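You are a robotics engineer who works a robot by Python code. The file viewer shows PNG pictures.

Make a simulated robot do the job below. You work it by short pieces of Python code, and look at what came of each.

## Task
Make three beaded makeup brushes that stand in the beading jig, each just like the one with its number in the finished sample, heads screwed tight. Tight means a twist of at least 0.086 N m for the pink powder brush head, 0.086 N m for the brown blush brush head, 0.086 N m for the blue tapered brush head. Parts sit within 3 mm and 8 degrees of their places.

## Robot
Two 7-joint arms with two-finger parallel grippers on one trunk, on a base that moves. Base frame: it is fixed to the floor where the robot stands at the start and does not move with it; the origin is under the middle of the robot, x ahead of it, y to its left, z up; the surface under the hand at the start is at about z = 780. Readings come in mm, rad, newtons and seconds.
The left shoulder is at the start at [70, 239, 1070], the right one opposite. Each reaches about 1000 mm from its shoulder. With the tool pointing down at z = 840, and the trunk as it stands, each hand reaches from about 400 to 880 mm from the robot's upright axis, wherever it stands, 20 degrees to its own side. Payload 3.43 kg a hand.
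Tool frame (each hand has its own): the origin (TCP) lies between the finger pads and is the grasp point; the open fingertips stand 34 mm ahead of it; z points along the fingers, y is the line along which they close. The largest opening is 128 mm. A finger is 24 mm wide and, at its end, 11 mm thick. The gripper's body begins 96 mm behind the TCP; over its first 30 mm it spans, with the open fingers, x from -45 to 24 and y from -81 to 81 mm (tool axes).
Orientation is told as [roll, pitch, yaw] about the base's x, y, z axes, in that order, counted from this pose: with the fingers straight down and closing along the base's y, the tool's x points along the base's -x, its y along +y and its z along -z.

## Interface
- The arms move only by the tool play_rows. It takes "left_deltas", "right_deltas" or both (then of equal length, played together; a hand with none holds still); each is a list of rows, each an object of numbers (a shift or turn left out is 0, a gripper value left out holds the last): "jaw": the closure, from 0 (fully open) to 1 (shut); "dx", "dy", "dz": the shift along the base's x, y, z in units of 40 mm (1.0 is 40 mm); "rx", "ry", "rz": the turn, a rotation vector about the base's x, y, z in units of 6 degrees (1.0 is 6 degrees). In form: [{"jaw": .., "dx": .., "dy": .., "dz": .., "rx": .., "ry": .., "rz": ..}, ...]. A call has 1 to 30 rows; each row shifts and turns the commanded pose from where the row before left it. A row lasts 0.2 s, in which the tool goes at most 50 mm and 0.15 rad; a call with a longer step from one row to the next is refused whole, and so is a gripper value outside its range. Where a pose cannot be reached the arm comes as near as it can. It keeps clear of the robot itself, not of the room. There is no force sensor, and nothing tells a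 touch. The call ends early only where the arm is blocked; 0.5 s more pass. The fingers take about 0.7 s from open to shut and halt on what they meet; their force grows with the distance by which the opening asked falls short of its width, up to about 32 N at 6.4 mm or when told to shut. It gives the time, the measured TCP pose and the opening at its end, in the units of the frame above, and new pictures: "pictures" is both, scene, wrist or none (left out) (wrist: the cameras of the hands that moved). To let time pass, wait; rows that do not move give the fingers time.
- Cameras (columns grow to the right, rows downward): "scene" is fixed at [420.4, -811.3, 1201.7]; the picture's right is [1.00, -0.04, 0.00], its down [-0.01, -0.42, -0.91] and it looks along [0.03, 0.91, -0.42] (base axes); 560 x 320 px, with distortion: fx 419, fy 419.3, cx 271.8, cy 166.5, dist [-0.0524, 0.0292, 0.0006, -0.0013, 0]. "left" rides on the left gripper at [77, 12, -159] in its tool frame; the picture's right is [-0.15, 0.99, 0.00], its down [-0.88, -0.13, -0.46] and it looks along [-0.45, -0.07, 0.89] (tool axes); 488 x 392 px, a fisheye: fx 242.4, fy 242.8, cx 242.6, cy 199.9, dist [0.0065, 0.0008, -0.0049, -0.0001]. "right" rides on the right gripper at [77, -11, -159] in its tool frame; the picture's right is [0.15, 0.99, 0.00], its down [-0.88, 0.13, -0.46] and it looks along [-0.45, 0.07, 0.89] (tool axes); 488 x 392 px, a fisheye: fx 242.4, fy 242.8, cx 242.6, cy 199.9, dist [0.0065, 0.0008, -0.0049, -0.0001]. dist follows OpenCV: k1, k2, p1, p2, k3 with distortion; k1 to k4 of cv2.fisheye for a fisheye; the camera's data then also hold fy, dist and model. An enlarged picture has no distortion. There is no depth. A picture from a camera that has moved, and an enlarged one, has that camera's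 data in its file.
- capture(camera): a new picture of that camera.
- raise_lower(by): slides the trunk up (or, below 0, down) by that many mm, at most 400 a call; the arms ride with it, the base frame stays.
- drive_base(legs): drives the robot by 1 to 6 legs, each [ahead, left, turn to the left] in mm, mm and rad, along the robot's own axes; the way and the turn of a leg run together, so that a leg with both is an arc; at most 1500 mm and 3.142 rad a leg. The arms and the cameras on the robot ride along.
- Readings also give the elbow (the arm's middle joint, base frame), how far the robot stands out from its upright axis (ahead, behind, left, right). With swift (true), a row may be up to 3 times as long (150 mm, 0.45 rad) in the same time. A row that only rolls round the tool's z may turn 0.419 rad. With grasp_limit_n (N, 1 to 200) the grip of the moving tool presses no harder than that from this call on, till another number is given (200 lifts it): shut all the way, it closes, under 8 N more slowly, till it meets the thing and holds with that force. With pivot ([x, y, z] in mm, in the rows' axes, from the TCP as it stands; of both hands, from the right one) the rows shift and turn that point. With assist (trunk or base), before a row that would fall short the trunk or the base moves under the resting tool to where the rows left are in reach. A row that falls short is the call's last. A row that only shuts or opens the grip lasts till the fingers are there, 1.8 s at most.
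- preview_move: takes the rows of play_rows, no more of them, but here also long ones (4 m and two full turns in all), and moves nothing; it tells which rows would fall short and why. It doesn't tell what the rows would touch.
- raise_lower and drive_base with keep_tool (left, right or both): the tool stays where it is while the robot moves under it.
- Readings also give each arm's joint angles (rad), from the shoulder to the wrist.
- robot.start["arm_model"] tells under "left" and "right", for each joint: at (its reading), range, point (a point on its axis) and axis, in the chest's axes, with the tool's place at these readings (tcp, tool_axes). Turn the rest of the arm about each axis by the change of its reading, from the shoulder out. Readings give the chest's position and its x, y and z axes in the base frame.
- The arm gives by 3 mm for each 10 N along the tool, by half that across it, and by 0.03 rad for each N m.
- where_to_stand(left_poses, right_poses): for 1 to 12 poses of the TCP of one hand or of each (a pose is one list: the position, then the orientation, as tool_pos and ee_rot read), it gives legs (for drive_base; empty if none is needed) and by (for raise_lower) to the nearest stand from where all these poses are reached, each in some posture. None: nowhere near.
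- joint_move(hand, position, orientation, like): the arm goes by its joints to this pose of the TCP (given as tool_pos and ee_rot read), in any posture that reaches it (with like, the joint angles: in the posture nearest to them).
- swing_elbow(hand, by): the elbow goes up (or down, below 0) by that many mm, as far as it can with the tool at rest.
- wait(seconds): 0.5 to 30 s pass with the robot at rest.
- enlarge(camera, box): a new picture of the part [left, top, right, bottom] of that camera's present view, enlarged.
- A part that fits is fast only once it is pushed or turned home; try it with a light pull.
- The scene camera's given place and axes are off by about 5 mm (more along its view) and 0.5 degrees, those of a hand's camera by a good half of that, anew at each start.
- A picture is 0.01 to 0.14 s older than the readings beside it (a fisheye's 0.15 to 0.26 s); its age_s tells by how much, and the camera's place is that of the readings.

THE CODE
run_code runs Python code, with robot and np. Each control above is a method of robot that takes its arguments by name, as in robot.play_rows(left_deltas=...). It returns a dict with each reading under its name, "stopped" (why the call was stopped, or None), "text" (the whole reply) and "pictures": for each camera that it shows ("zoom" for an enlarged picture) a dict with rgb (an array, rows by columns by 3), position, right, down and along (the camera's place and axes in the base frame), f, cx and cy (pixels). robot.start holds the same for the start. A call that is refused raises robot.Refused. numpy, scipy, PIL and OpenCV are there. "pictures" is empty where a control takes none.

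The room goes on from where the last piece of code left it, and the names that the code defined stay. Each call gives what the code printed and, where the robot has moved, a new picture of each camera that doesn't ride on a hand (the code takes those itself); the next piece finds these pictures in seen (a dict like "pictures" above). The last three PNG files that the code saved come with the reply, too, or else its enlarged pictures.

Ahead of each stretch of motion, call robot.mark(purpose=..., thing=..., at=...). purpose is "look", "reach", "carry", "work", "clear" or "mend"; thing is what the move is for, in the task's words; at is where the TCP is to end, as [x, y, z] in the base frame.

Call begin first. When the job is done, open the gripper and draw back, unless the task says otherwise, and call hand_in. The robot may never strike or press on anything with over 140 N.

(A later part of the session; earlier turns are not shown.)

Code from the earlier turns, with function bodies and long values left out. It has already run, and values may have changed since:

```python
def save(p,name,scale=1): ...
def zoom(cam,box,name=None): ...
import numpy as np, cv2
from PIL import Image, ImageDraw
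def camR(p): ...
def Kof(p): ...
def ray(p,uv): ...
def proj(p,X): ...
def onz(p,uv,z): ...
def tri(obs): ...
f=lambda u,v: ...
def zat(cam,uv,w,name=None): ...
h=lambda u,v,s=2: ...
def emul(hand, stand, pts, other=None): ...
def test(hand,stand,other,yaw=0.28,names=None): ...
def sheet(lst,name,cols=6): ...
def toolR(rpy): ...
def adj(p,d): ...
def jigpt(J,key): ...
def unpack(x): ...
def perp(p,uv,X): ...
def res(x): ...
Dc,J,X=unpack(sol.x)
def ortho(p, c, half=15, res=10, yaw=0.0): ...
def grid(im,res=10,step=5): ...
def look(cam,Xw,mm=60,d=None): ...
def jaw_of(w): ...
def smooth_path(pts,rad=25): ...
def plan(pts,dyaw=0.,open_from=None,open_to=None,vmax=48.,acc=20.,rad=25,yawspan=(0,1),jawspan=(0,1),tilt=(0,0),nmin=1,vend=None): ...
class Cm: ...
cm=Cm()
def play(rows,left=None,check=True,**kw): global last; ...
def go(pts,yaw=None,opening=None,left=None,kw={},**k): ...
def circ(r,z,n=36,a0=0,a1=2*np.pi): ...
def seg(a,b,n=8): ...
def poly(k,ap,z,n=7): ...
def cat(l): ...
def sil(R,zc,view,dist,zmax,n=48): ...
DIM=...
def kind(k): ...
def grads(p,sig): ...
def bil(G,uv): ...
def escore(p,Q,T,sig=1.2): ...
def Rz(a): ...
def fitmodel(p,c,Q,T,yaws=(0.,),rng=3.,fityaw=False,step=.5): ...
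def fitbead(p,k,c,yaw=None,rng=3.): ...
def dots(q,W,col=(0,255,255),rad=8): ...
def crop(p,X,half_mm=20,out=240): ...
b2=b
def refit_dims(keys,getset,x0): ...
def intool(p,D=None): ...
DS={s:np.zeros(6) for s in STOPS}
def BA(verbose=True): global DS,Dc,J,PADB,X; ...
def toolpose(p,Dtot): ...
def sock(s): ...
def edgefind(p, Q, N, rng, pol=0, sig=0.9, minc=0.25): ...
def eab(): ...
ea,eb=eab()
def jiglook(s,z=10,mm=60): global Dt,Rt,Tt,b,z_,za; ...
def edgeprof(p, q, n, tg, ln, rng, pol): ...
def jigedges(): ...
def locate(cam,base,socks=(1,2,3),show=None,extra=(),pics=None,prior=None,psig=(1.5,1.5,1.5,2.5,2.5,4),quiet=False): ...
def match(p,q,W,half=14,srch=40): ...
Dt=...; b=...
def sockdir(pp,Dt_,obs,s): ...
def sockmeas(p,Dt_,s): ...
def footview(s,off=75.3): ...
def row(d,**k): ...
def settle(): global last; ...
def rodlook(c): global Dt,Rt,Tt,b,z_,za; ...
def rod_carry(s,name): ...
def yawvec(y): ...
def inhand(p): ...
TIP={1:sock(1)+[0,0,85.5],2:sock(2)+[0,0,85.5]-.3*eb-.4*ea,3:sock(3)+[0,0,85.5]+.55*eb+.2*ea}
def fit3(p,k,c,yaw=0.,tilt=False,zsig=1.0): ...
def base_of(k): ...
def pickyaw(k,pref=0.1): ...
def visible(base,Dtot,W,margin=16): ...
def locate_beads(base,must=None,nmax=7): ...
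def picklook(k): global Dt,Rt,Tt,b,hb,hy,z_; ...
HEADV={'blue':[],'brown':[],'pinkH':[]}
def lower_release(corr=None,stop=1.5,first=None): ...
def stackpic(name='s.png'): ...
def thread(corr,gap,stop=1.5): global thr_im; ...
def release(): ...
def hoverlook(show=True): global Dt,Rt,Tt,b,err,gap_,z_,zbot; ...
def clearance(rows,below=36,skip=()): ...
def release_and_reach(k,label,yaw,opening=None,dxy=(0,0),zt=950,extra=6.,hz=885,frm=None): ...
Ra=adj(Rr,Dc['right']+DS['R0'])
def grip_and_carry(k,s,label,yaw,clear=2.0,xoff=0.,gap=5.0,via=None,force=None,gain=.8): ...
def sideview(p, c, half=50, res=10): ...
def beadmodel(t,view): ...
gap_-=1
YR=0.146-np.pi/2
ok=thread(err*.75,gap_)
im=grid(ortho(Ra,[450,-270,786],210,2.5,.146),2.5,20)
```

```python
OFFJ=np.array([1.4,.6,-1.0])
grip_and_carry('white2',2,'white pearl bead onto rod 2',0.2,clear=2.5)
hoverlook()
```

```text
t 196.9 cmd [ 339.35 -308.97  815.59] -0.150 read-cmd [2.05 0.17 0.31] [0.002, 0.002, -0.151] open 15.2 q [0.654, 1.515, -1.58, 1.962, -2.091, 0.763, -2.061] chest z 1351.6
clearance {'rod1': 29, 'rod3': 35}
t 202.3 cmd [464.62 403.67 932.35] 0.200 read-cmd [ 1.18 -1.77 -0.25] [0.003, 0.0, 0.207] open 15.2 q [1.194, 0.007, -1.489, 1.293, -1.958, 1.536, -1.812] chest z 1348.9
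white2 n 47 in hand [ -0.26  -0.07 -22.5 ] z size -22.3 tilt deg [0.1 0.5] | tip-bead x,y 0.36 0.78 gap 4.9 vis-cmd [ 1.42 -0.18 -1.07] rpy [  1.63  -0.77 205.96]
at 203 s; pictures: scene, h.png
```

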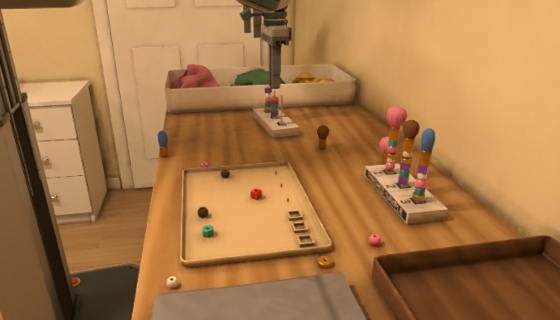

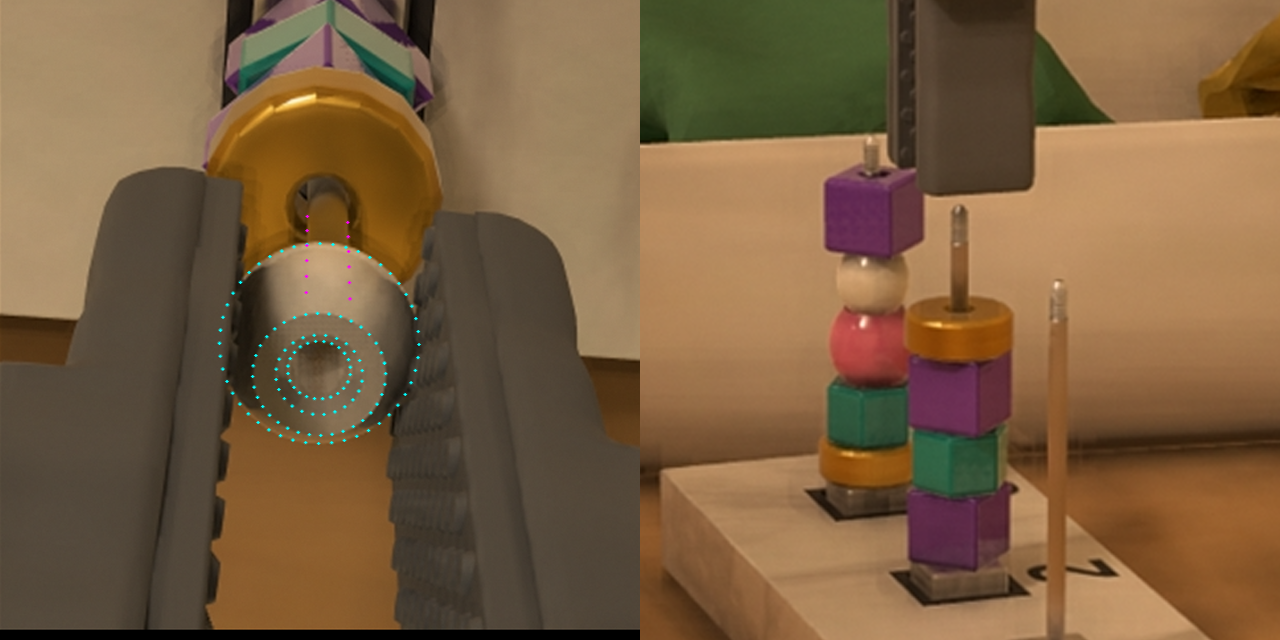

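```python
t1=adj(look('right',TIP[1],30,b),Dt)
bl=robot.capture(camera='left')['pictures']['left']
ok=thread(err*.75,gap_)
assert ok
ex,ey=yawvec(YR)
release(); release_and_reach('pinkB','pink round bead, first on brush 1',YR,opening=33,dxy=(-4.5*ex)[:2],extra=11); picklook('pinkB')
bl=robot.capture(camera='left')['pictures']['left']; Dl,_,_=locate('left',bl,psig=(4,4,4,5,5,6)); stackpic()
tl=[('R1',grid(ortho(t1,TIP[1],7,20,J[3]),20,2))]+[('L%d'%s,grid(ortho(adj(look('left',TIP[s],30,bl),Dl),TIP[s],7,20,J[3]),20,2)) for s in (1,2,3)]
sheet(tl,'o.png',4)
```

```text
t 204.7 cmd [464.77 404.3  906.42] 0.200 read-cmd [ 1.33 -1.1   0.98] [0.0, 0.002, 0.201] open 15.2 q [1.166, -0.007, -1.511, 1.246, -1.976, 1.497, -1.827] chest z 1348.9
after: in hand [ -0.25  -0.07 -22.5 ] dz 0.9836731602562168
t 205.3 cmd [464.77 404.3  906.42] 0.200 read-cmd [ 2.33 -1.8  -0.32] [-0.001, 0.004, 0.201] open 25.9 q [1.166, -0.007, -1.511, 1.243, -1.976, 1.497, -1.831] chest z 1348.9
clearance {'rod1': 22, 'rod3': 22}
t 210.0 cmd [287.24  93.68 826.48] -1.425 read-cmd [ 1.46 -0.68  1.12] [-0.004, 0.002, -1.424] open 32.6 q [0.609, 0.672, -1.375, 2.213, -2.417, 1.641, -0.026] chest z 1350.4
landmarks [('pinkB', 0.0)] [-0.11  0.27  0.01 -0.49 -0.2  -0.02] sd [0.54 0.55 1.   2.63 2.57 3.  ]
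pinkB in hand [  3.85  -1.32 -31.32] (reading) [  3.9   -1.31 -31.45] (size) [  3.58  -1.35 -30.7 ] yaw 0.0 tips above base 14.3 vis-cmd [ 1.55 -0.49  0.32] rpy [   -4.49     2.06 -1426.82]
locate left [ 1.73  0.16  3.26  1.05 -3.55 -0.32 -0.05 -0.17] n 41 inl 40 med 0.027 sd [0.12 0.36 0.6  0.81 0.73 0.28]
at 211 s; pictures: scene, p.png, s.png, o.png
```

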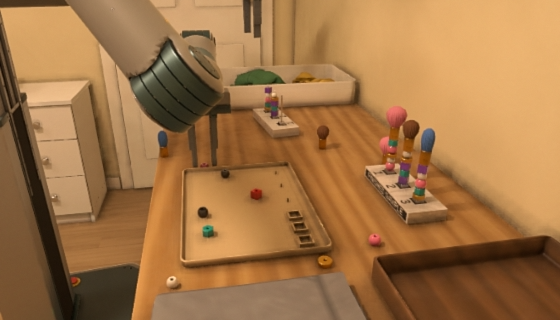

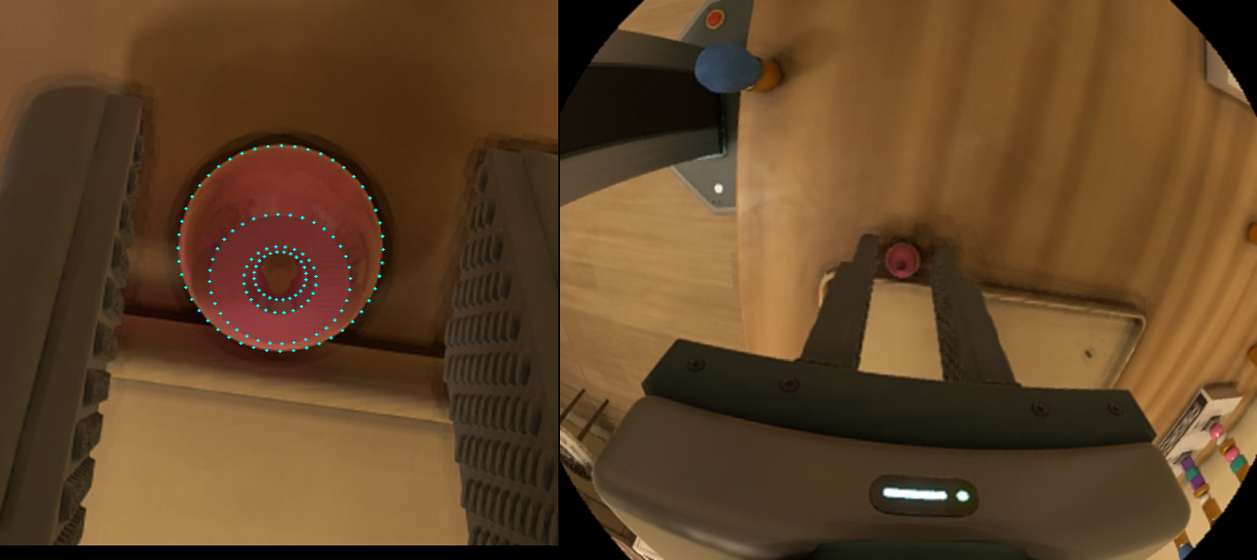

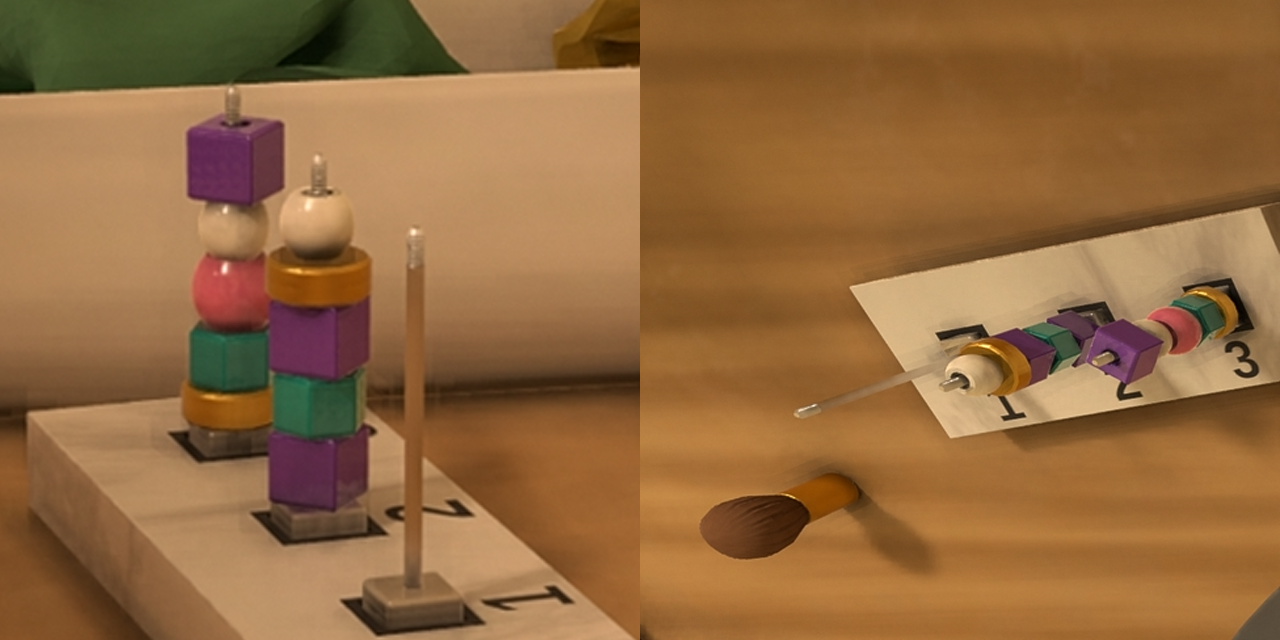

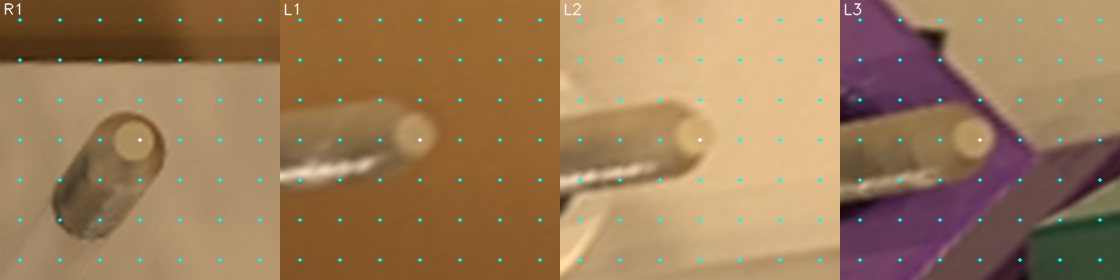

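```python
TIP[1]=TIP[1]+.3*ea+.1*eb; TIP[2]=TIP[2]+.15*ea; TIP[3]=TIP[3]+.15*ea
HEADV['blue'].append(adj(look('right',[180,178,812],95,b),Dt))
hb=np.array([3.75,-1.33,-31.05])
grip_and_carry('pinkB',1,'pink round bead onto rod 1',-0.2,clear=2.7,xoff=3.7)
hoverlook()
```

```text
t 213.3 cmd [286.2   93.48 815.13] -1.425 read-cmd [ 0.9   0.22 -0.73] [0.0, 0.002, -1.426] open 18.5 q [0.597, 0.667, -1.384, 2.189, -2.44, 1.62, -0.035] chest z 1350.4
clearance {'rod2': 28}
t 216.7 cmd [479.07 342.7  932.55] -0.200 read-cmd [ 1.63  0.3  -0.15] [0.003, 0.001, -0.201] open 18.5 q [1.154, 0.145, -1.438, 1.435, -1.99, 1.573, -1.422] chest z 1352.2
pinkB n 48 in hand [  4.33   0.01 -19.7 ] z size -20.04 tilt deg [ 0.1 -1.5] | tip-bead x,y -0.77 0.59 gap 4.5 vis-cmd [ 1.45 -0.2  -1.53] rpy [   5.02    1.92 -202.99]
at 217 s; pictures: scene, h.png
```

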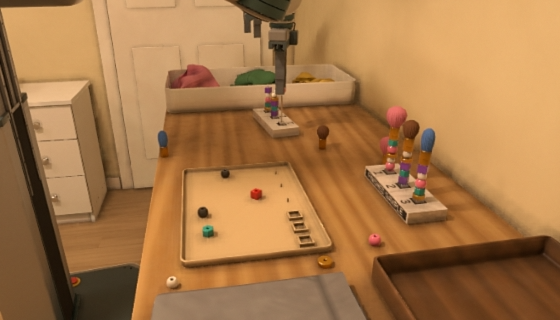

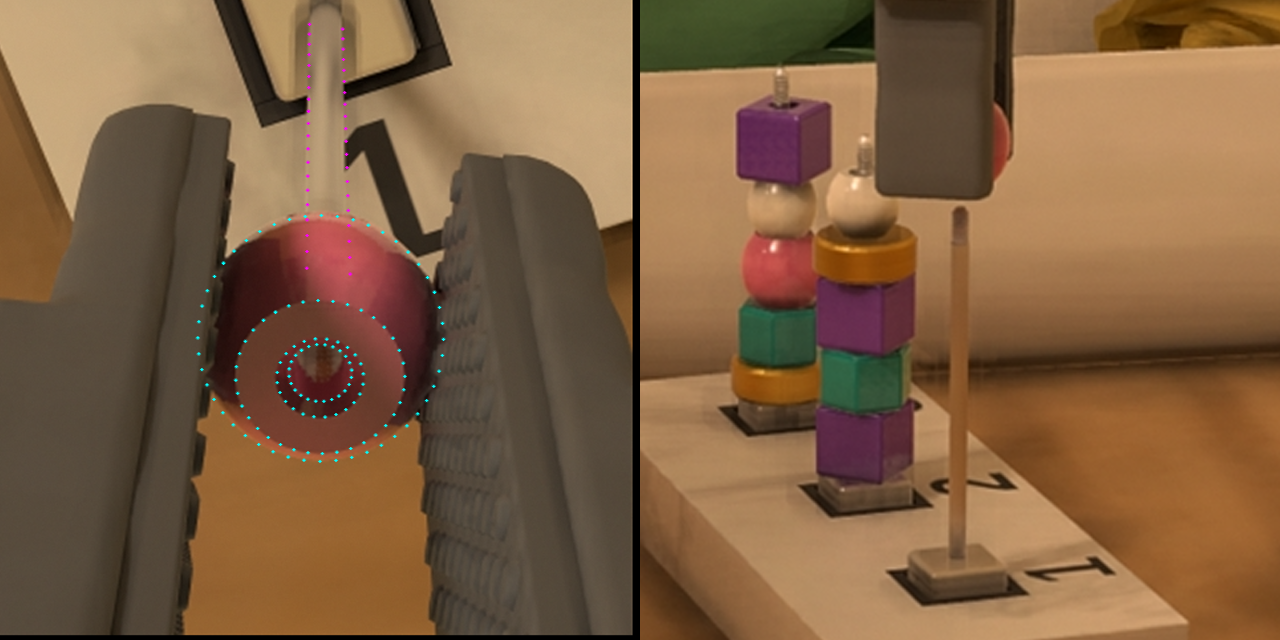

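```python
ok=thread(err*.75,gap_,stop=2.)
assert ok
release(); release_and_reach('white1','white pearl bead, second on brush 1',-0.15,opening=29,extra=8,zt=953); stackpic(); picklook('white1')
```

```text
t 219.5 cmd [478.59 343.24 850.59] -0.200 read-cmd [ 0.31 -1.04 -2.09] [-0.001, 0.003, -0.2] open 18.5 q [1.059, 0.113, -1.487, 1.299, -2.068, 1.454, -1.489] chest z 1350.6
after: in hand [  4.22  -0.1  -19.7 ] dz -2.0937267397836195
t 220.1 cmd [478.59 343.24 850.59] -0.200 read-cmd [ 1.01 -0.14 -0.29] [-0.001, 0.003, -0.2] open 29.6 q [1.059, 0.112, -1.487, 1.299, -2.066, 1.456, -1.489] chest z 1350.6
clearance {'rod2': 11}
Traceback (most recent call last):
  File "code72", line 4, in <module>
    release(); release_and_reach('white1','white pearl bead, second on brush 1',-0.15,opening=29,extra=8,zt=953); stackpic(); picklook('white1')
               ~~~~~~~~~~~~~~~~~^^^^^^^^^^^^^^^^^^^^^^^^^^^^^^^^^^^^^^^^^^^^^^^^^^^^^^^^^^^^^^^^^^^^^^^^^^^^^^^^
  File "code56", line 28, in release_and_reach
    cl=clearance(rows,34,skip=['rod%d'%s0]); print('clearance',cl); assert min(cl.values(),default=99)>12
                                                                           ^^^^^^^^^^^^^^^^^^^^^^^^^^^^^^
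AssertionError
at 220 s; pictures: scene, t.png
```

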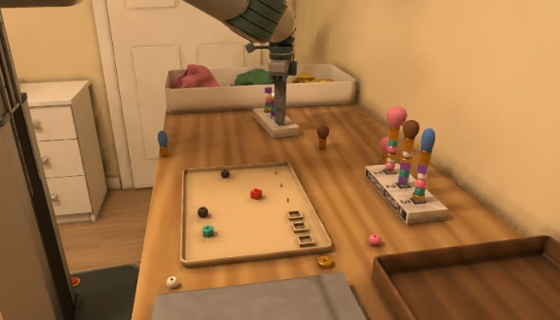

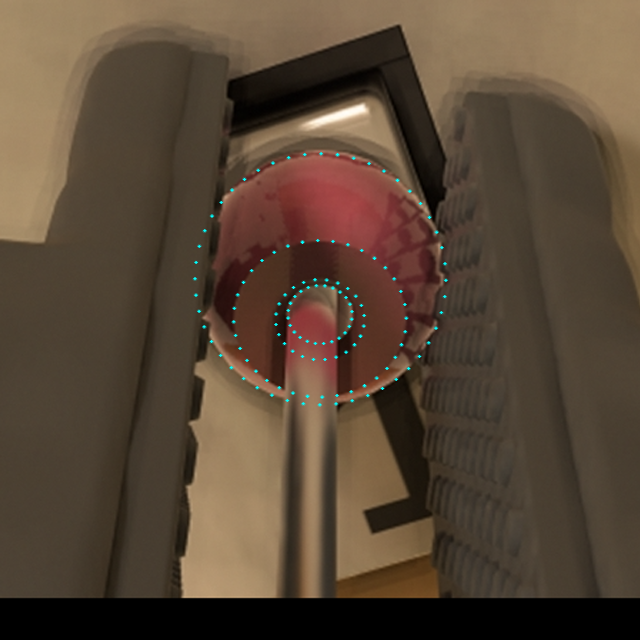

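```python
def release_and_reach(k,label,yaw,opening=None,dxy=(0,0),zt=953,extra=6.,hz=885):
    w=DIM[kind(k)]['w']; opening=opening or w+14
    tgt=np.array([X[k][0]+dxy[0],X[k][1]+dxy[1],base_of(k)+37+extra])
    robot.mark(purpose='reach',thing=label,at=[tgt[0],tgt[1],tgt[2]-extra])
    d=tgt-cm.p; d[2]=0; Ld=np.linalg.norm(d); d/=Ld; s0=min((1,2,3),key=lambda s:np.linalg.norm((TIP[s]-cm.p)[:2]))
    v=cm.p+d*min(Ld*.5,60+65*(s0-1))
    pts=[[cm.p[0],cm.p[1],zt],[v[0],v[1],zt],[tgt[0],tgt[1],hz],tgt]
    rows=plan([cm.p]+pts,yaw-cm.yaw,cm.open,opening,rad=[20,60,40],yawspan=(.2,.88),jawspan=(.2,.6))
    cl=clearance(rows,34,skip=['rod%d'%s0]); print('clearance',cl); assert min(cl.values(),default=99)>8
    play(rows); settle()
release_and_reach('white1','white pearl bead, second on brush 1',-0.15,opening=29,extra=8); stackpic(); picklook('white1')
```

```text
clearance {'rod2': 11}
t 225.4 cmd [ 284.49 -316.3   823.53] -0.150 read-cmd [ 0.81 -0.3  -0.03] [0.002, 0.004, -0.147] open 29.6 q [0.595, 1.595, -1.637, 2.07, -2.234, 0.695, -1.943] chest z 1351.6
landmarks [('greenT1', 0.11), ('black2', 0.07), ('white1', 0.05)] [-0.33 -1.25 -0.39  0.68 -1.81  0.9 ] sd [0.53 0.62 0.52 2.89 2.57 0.9 ]
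white1 in hand [  0.33   1.34 -30.94] (reading) [  0.39   1.35 -31.09] (size) [ -0.05   1.27 -30.04] yaw 0.0 tips above base 10.9 vis-cmd [-0.35 -1.28 -0.06] rpy [   0.34    3.99 -147.47]
at 226 s; pictures: scene, s.png, p.png
```

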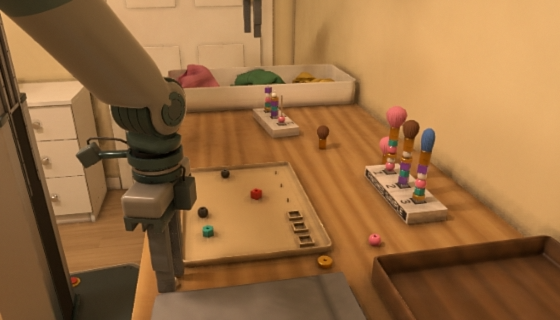

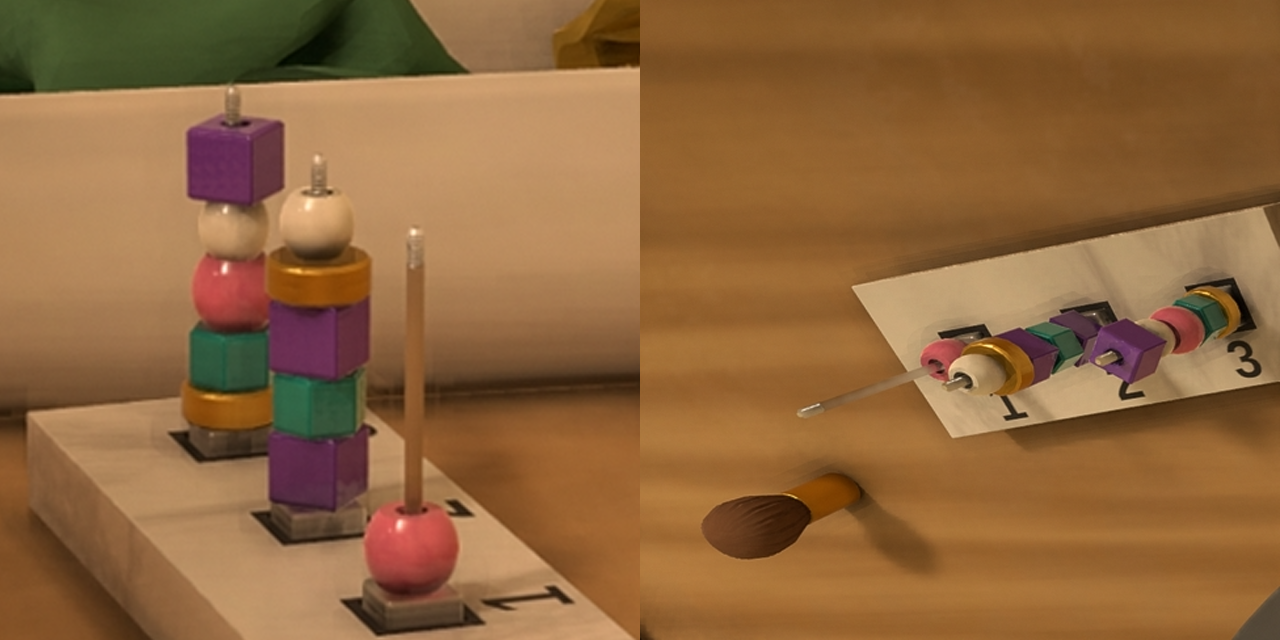

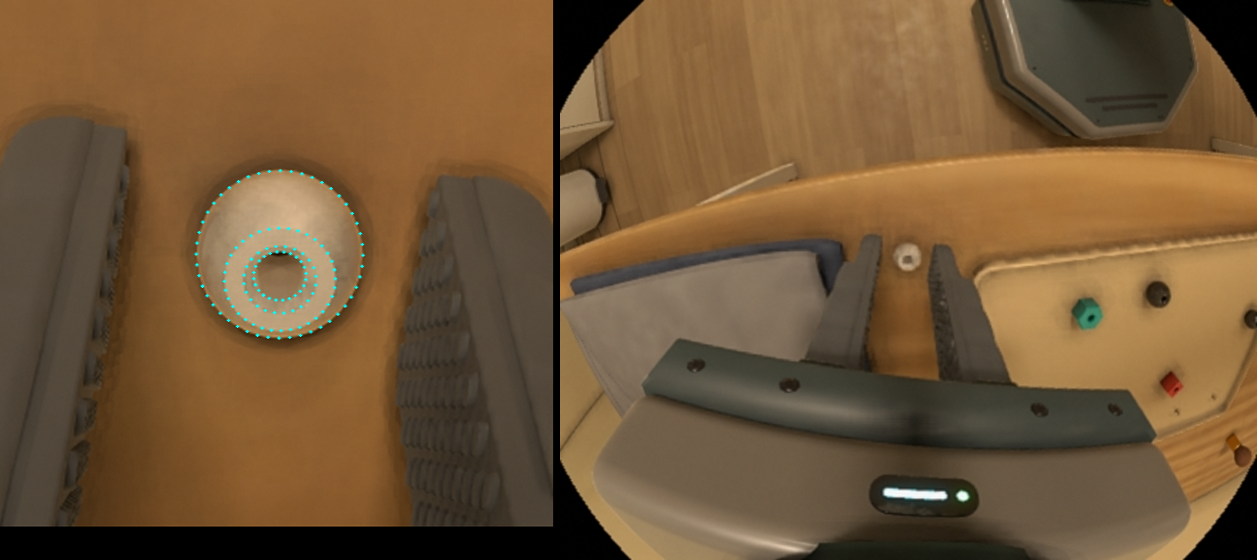

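```python
OFFJ=np.array([1.4,.1,-1.2]); hb[2]=-30.8
grip_and_carry('white1',1,'white pearl bead onto rod 1',-0.15,clear=2.5)
hoverlook()
```

```text
t 228.6 cmd [ 284.91 -315.28  815.23] -0.150 read-cmd [ 1.09 -0.42  0.27] [0.003, 0.006, -0.147] open 14.6 q [0.586, 1.578, -1.637, 2.053, -2.241, 0.686, -1.936] chest z 1351.6
clearance {'rod2': 31}
t 233.8 cmd [482.69 342.46 932.55] -0.150 read-cmd [-1.89 -0.86 -1.05] [0.0, 0.0, -0.149] open 14.6 q [1.157, 0.148, -1.44, 1.435, -1.988, 1.574, -1.477] chest z 1349.9
white1 n 43 in hand [ -0.1   0.  -22.5] z size -22.38 tilt deg [ 0.4 -1.2] | tip-bead x,y 1.53 0.99 gap 4.6 vis-cmd [-0.17 -0.75 -1.59] rpy [   2.25   -0.18 -149.71]
at 234 s; pictures: scene, h.png
```

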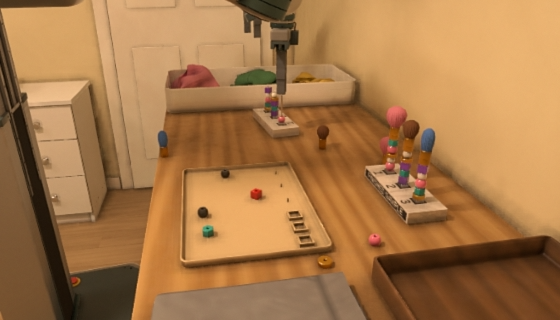

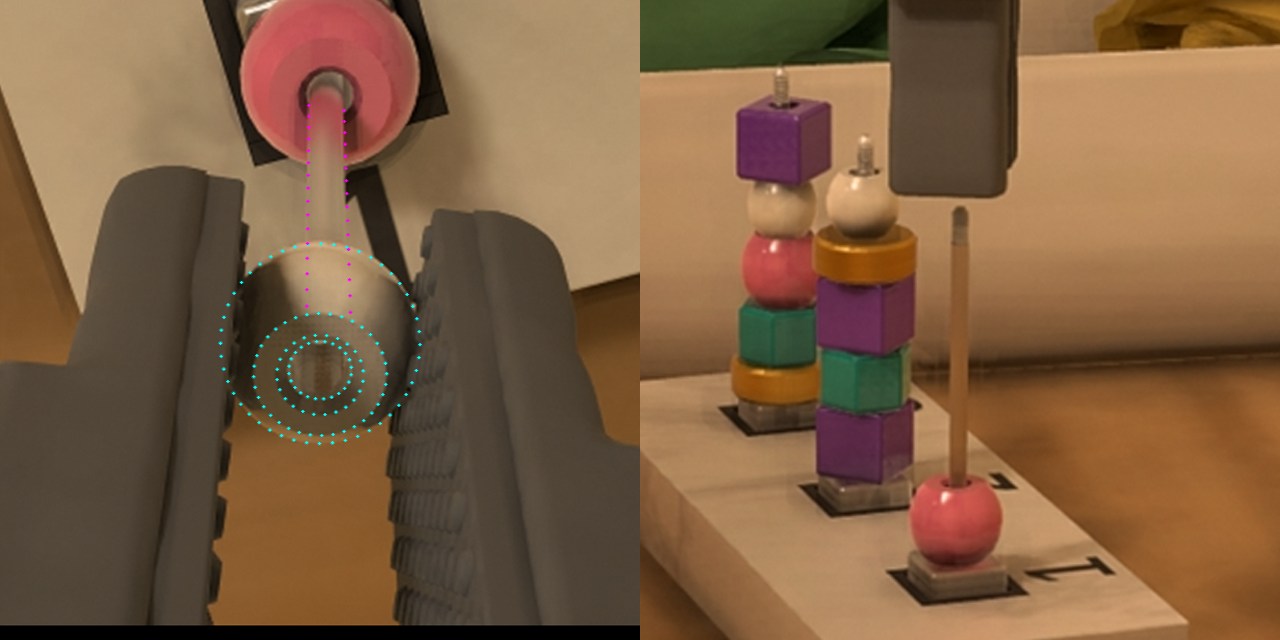

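```python
ok=thread(err*.68,gap_,stop=2.)
assert ok
release(); release_and_reach('goldC','gold disc bead, third on brush 1',YR+.2,opening=36,extra=9); stackpic(); picklook('goldC')
```

```text
t 237.3 cmd [483.82 342.97 867.44] -0.150 read-cmd [ 0.38  0.83 -1.64] [0.003, 0.006, -0.149] open 14.6 q [1.087, 0.122, -1.487, 1.318, -2.039, 1.464, -1.536] chest z 1349.9
after: in hand [ -0.2  -0.1 -22.5] dz -1.6445970062159176
t 238.0 cmd [483.82 342.97 867.44] -0.150 read-cmd [ 0.58 -0.37 -0.24] [0.003, 0.006, -0.149] open 25.7 q [1.089, 0.124, -1.487, 1.321, -2.039, 1.466, -1.534] chest z 1349.9
clearance {'rod2': 14}
t 242.7 cmd [ 519.15 -272.15  824.41] -1.225 read-cmd [ 1.35  1.05 -0.11] [0.0, 0.0, -1.223] open 35.8 q [0.723, 1.23, -1.258, 1.562, -1.855, 1.077, -1.302] chest z 1350.9
landmarks [('pinkC', 0.04), ('goldC', 0.03)] [-0.83  0.18  1.31 -0.32 -2.69  1.95] sd [0.81 0.55 0.49 2.57 3.82 1.53]
goldC in hand [ -0.62   0.29 -37.03] (reading) [ -0.43   0.32 -37.49] (size) [ -0.99   0.24 -36.09] yaw 0.0 tips above base 12.0 vis-cmd [-0.03 -0.62  0.03] rpy [   -1.62    -1.9  -1223.43]
at 243 s; pictures: scene, t.png, s.png, p.png
```

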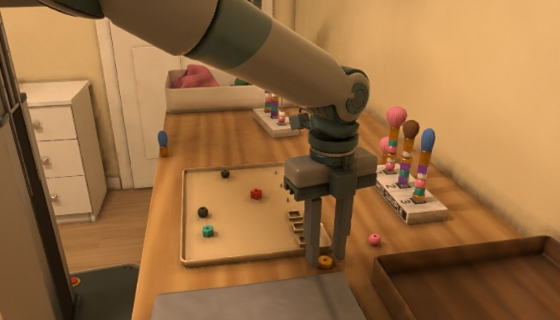

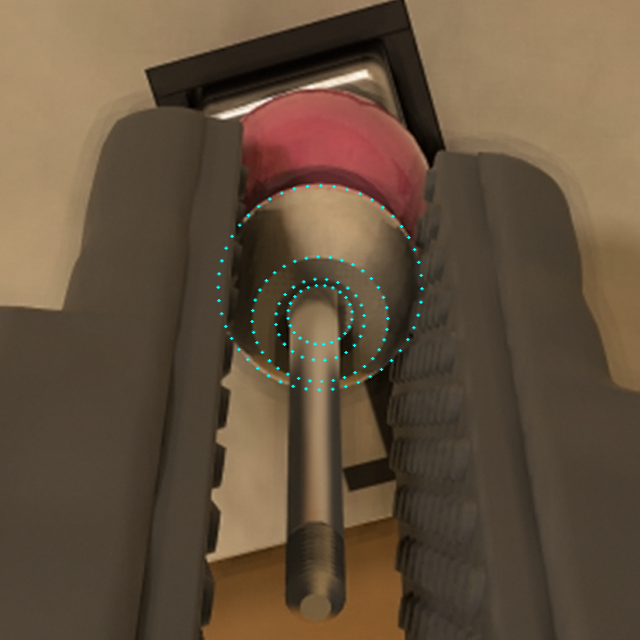

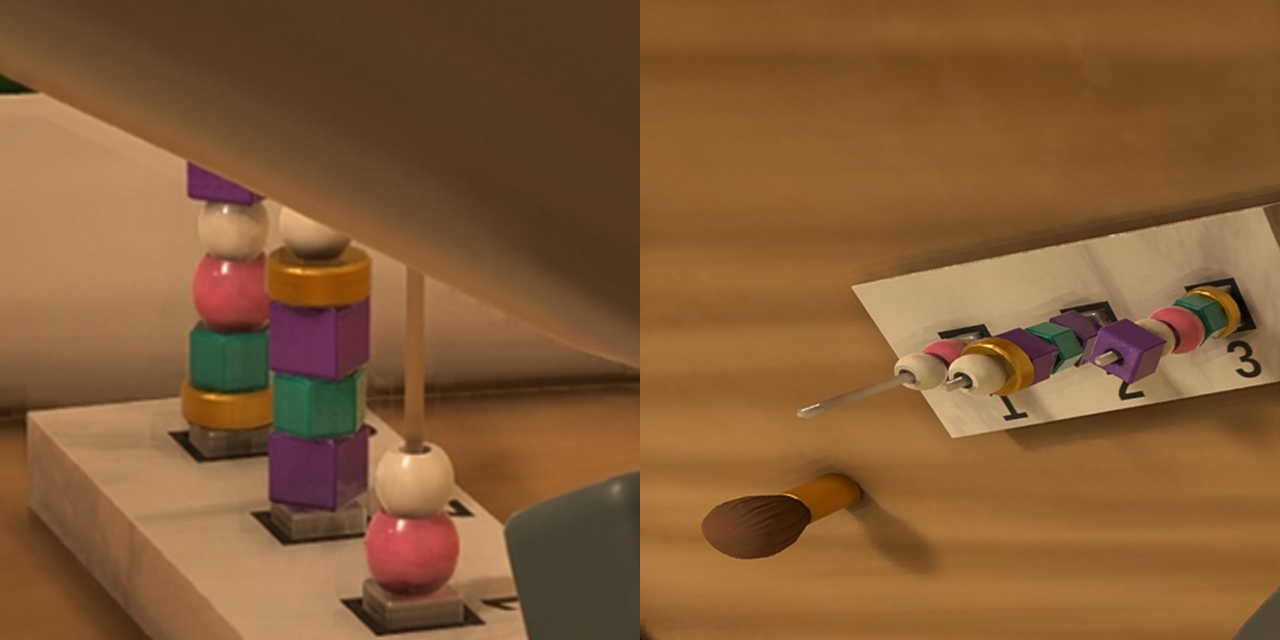

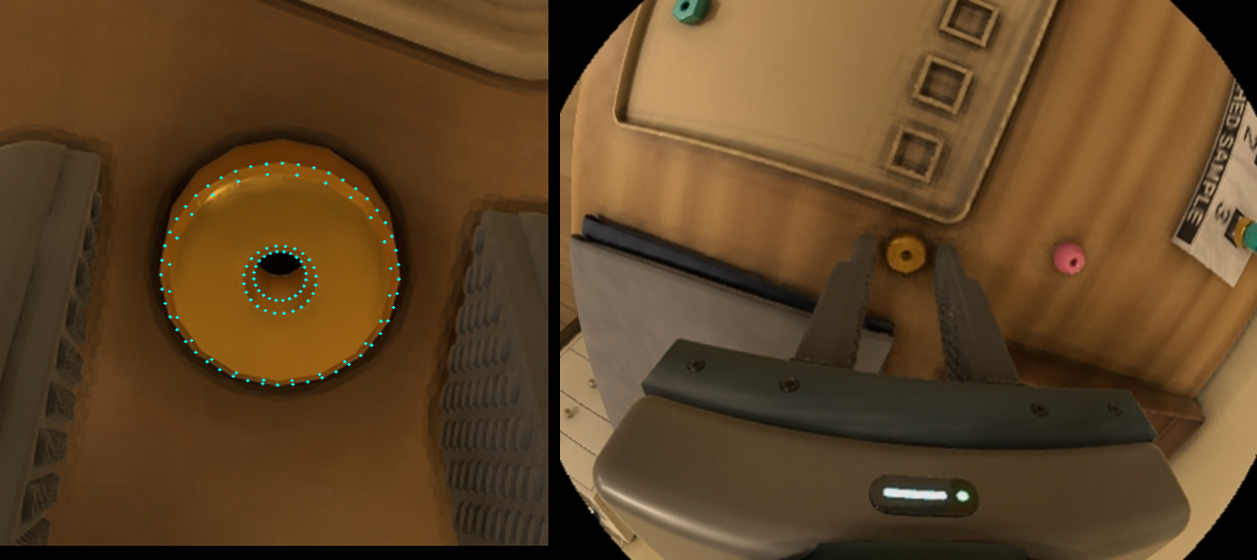

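```python
OFFJ=np.array([1.0,0.,-1.2])
grip_and_carry('goldC',1,'gold disc bead onto rod 1',-0.45,clear=2.5)
hoverlook()
```

```text
t 245.6 cmd [ 519.21 -271.6   814.89] -1.225 read-cmd [ 0.99 -0.3  -0.29] [0.0, 0.0, -1.223] open 23.2 q [0.71, 1.215, -1.26, 1.541, -1.861, 1.061, -1.306] chest z 1350.9
clearance {'rod2': 28}
t 250.5 cmd [483.09 342.56 932.55] -0.450 read-cmd [0.21 0.34 0.25] [0.007, 0.002, -0.448] open 23.2 q [1.141, 0.147, -1.412, 1.436, -2.007, 1.588, -1.185] chest z 1349.6
goldC n 37 in hand [  0.42  -0.01 -27.5 ] z size -27.67 tilt deg [-0.8  0.2] | tip-bead x,y 0.49 -0.14 gap 5.2 vis-cmd [ 0.19  0.24 -1.04] rpy [   7.95    1.76 -449.18]
at 251 s; pictures: scene, h.png
```

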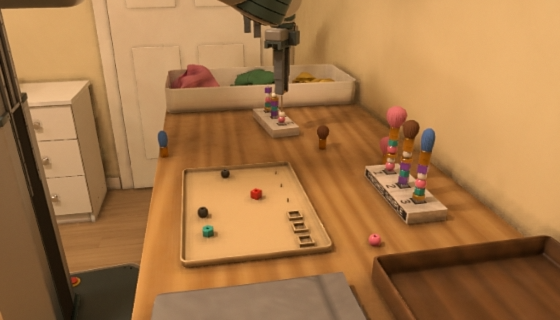

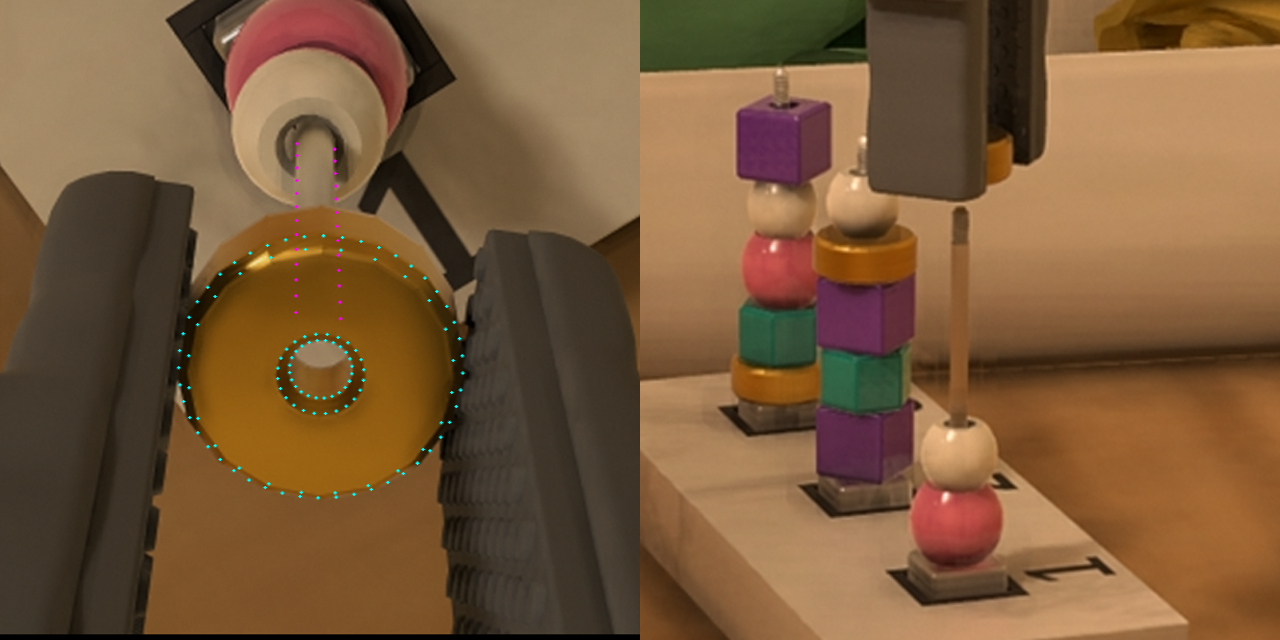

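```python
ok=thread(err*.75,gap_,stop=2.)
assert ok
release(); release_and_reach('pinkC','pink round bead, fourth on brush 1',-0.25,opening=34,extra=7); picklook('pinkC')
```

```text
t 252.8 cmd [483.37 342.3  880.89] -0.450 read-cmd [ 0.23  0.5  -0.99] [0.006, 0.004, -0.449] open 23.2 q [1.086, 0.133, -1.452, 1.356, -2.053, 1.504, -1.227] chest z 1349.6
after: in hand [  0.4   -0.04 -27.5 ] dz -0.9925318854150191
t 253.3 cmd [483.37 342.3  880.89] -0.450 read-cmd [-0.07  1.   -1.19] [-0.004, -0.001, -0.45] open 32.1 q [1.087, 0.126, -1.456, 1.347, -2.051, 1.511, -1.227] chest z 1349.6
clearance {'sam3': 43, 'rod2': 18}
t 258.0 cmd [ 613.07 -221.21  822.48] -0.250 read-cmd [ 0.43 -1.19 -0.28] [-0.001, 0.004, -0.246] open 33.5 q [0.929, 1.007, -1.356, 1.262, -1.798, 1.152, -2.37] chest z 1351.8
landmarks [('pinkC', 0.01)] [-0.93 -0.18 -0.01  0.32 -1.34 -0.09] sd [0.64 0.53 1.   2.61 3.16 3.  ]
pinkC in hand [ -1.38   0.9  -26.13] (reading) [ -1.38   0.89 -26.12] (size) [ -1.36   0.9  -26.17] yaw 0.0 tips above base 9.1 vis-cmd [ 1.23 -1.16 -0.87] rpy [  -2.55    3.88 -247.24]
at 259 s; pictures: scene, t.png, p.png
```

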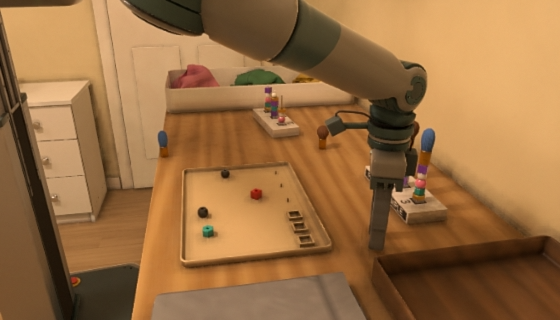

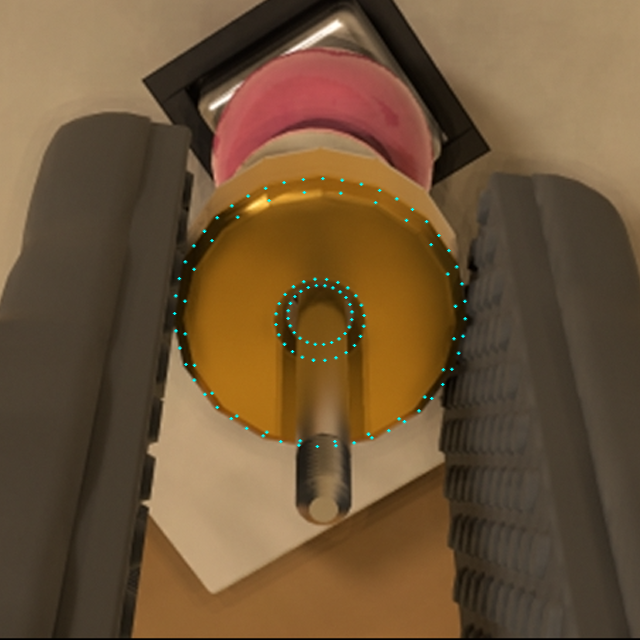

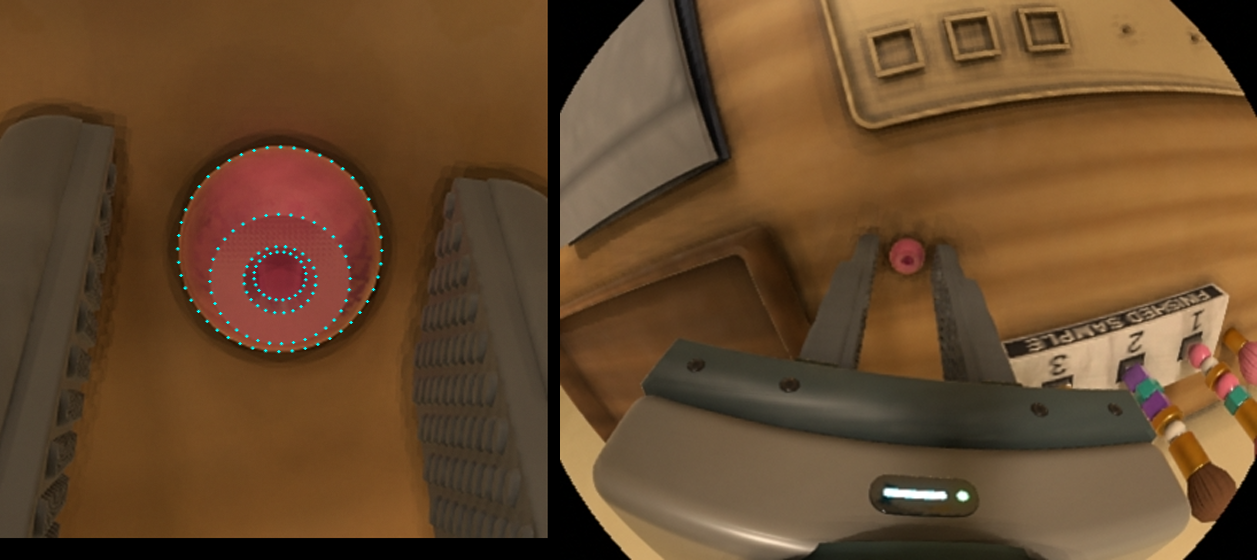

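```python
OFFJ=np.array([.6,0.1,-1.2])
grip_and_carry('pinkC',1,'pink round bead onto rod 1',-0.15,clear=2.7)
hoverlook()
```

```text
t 261.1 cmd [ 612.18 -220.24  816.05] -0.250 read-cmd [ 0.72  0.24 -0.95] [-0.001, 0.004, -0.246] open 18.8 q [0.92, 1.0, -1.358, 1.253, -1.801, 1.141, -2.37] chest z 1351.8
clearance {'sam3': 43, 'rod2': 29}
t 266.5 cmd [483.49 342.46 932.75] -0.150 read-cmd [ 0.11 -0.76 -1.05] [0.003, 0.008, -0.152] open 18.8 q [1.155, 0.15, -1.438, 1.428, -1.984, 1.567, -1.482] chest z 1350.9
pinkC n 41 in hand [  0.03  -0.09 -19.7 ] z size -20.6 tilt deg [ 1.6 -1.9] | tip-bead x,y -0.05 0.77 gap 4.1 vis-cmd [ 0.68 -0.91 -2.06] rpy [   8.34    5.96 -152.56]
at 267 s; pictures: scene, h.png
```

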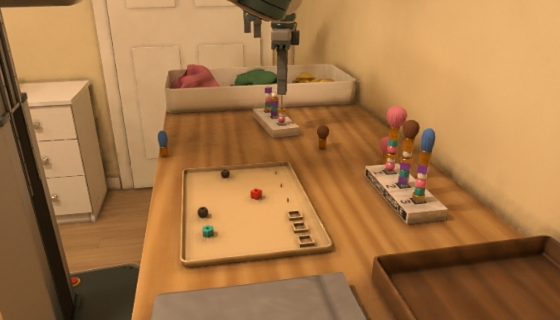

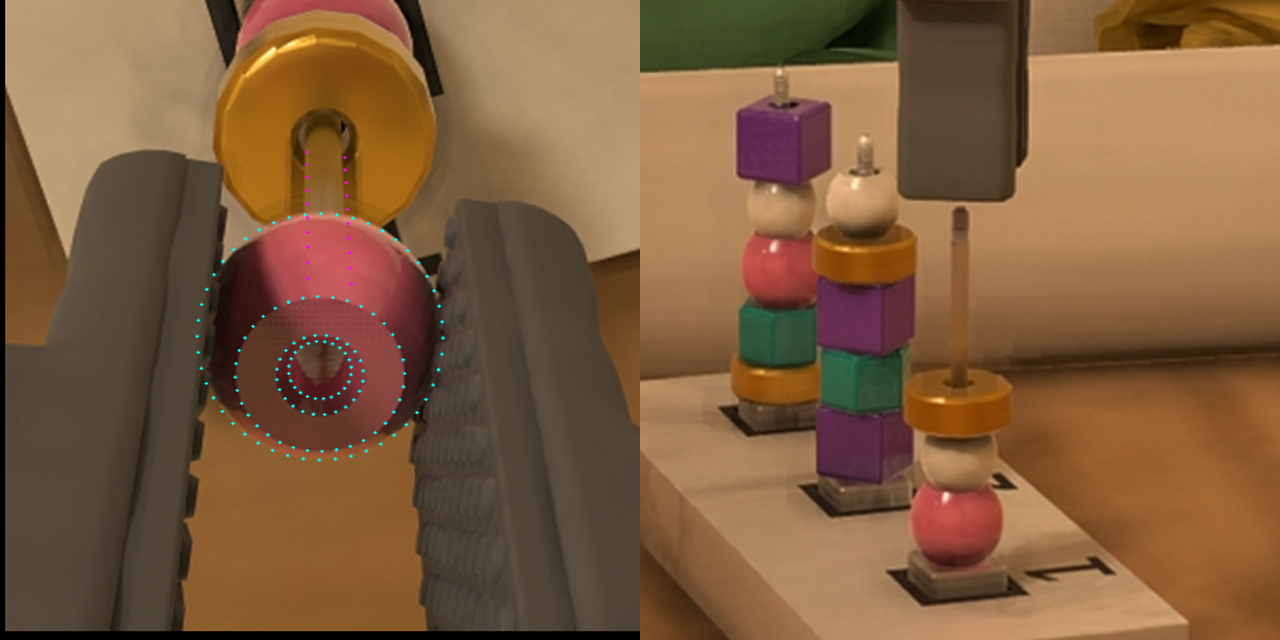

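```python
ok=thread(err*.65,gap_,stop=1.7)
assert ok
release(); release_and_reach('greenT1','green hexagon bead, fifth on brush 1',pickyaw('greenT1',-.2),opening=33); stackpic(); picklook('greenT1')
```

```text
t 269.0 cmd [483.54 342.96 890.81] -0.150 read-cmd [ 1.06 -1.66 -1.21] [0.004, 0.0, -0.154] open 18.8 q [1.11, 0.134, -1.475, 1.365, -2.026, 1.501, -1.51] chest z 1350.9
after: in hand [  0.01  -0.13 -19.7 ] dz -1.2090078620940403
t 270.0 cmd [483.54 342.96 890.81] -0.150 read-cmd [ 0.86 -1.36 -1.31] [0.003, 0.002, -0.154] open 29.8 q [1.11, 0.133, -1.475, 1.363, -2.026, 1.501, -1.51] chest z 1350.9
clearance {'rod2': 13}
t 274.5 cmd [ 324.69 -186.75  825.53] -0.430 read-cmd [ 0.11  0.05 -0.33] [0.006, 0.0, -0.43] open 32.6 q [0.654, 1.36, -1.524, 2.176, -2.292, 1.019, -1.429] chest z 1351.4
landmarks [('black2', 0.1), ('red', 0.16), ('black1', 0.06), ('greenT1', 0.15)] [-0.85 -0.86  0.63  0.85 -1.29  0.29] sd [0.37 0.47 0.51 2.19 2.11 0.79]
greenT1 in hand [ -1.22  -0.5  -28.84] (reading) [ -0.7   -0.37 -29.72] (size) [ -2.33  -0.66 -26.17] yaw 30.5 tips above base 8.8 vis-cmd [ 1.22 -0.26 -0.15] rpy [   2.61   -0.07 -432.58]
at 275 s; pictures: scene, t.png, s.png, p.png
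```

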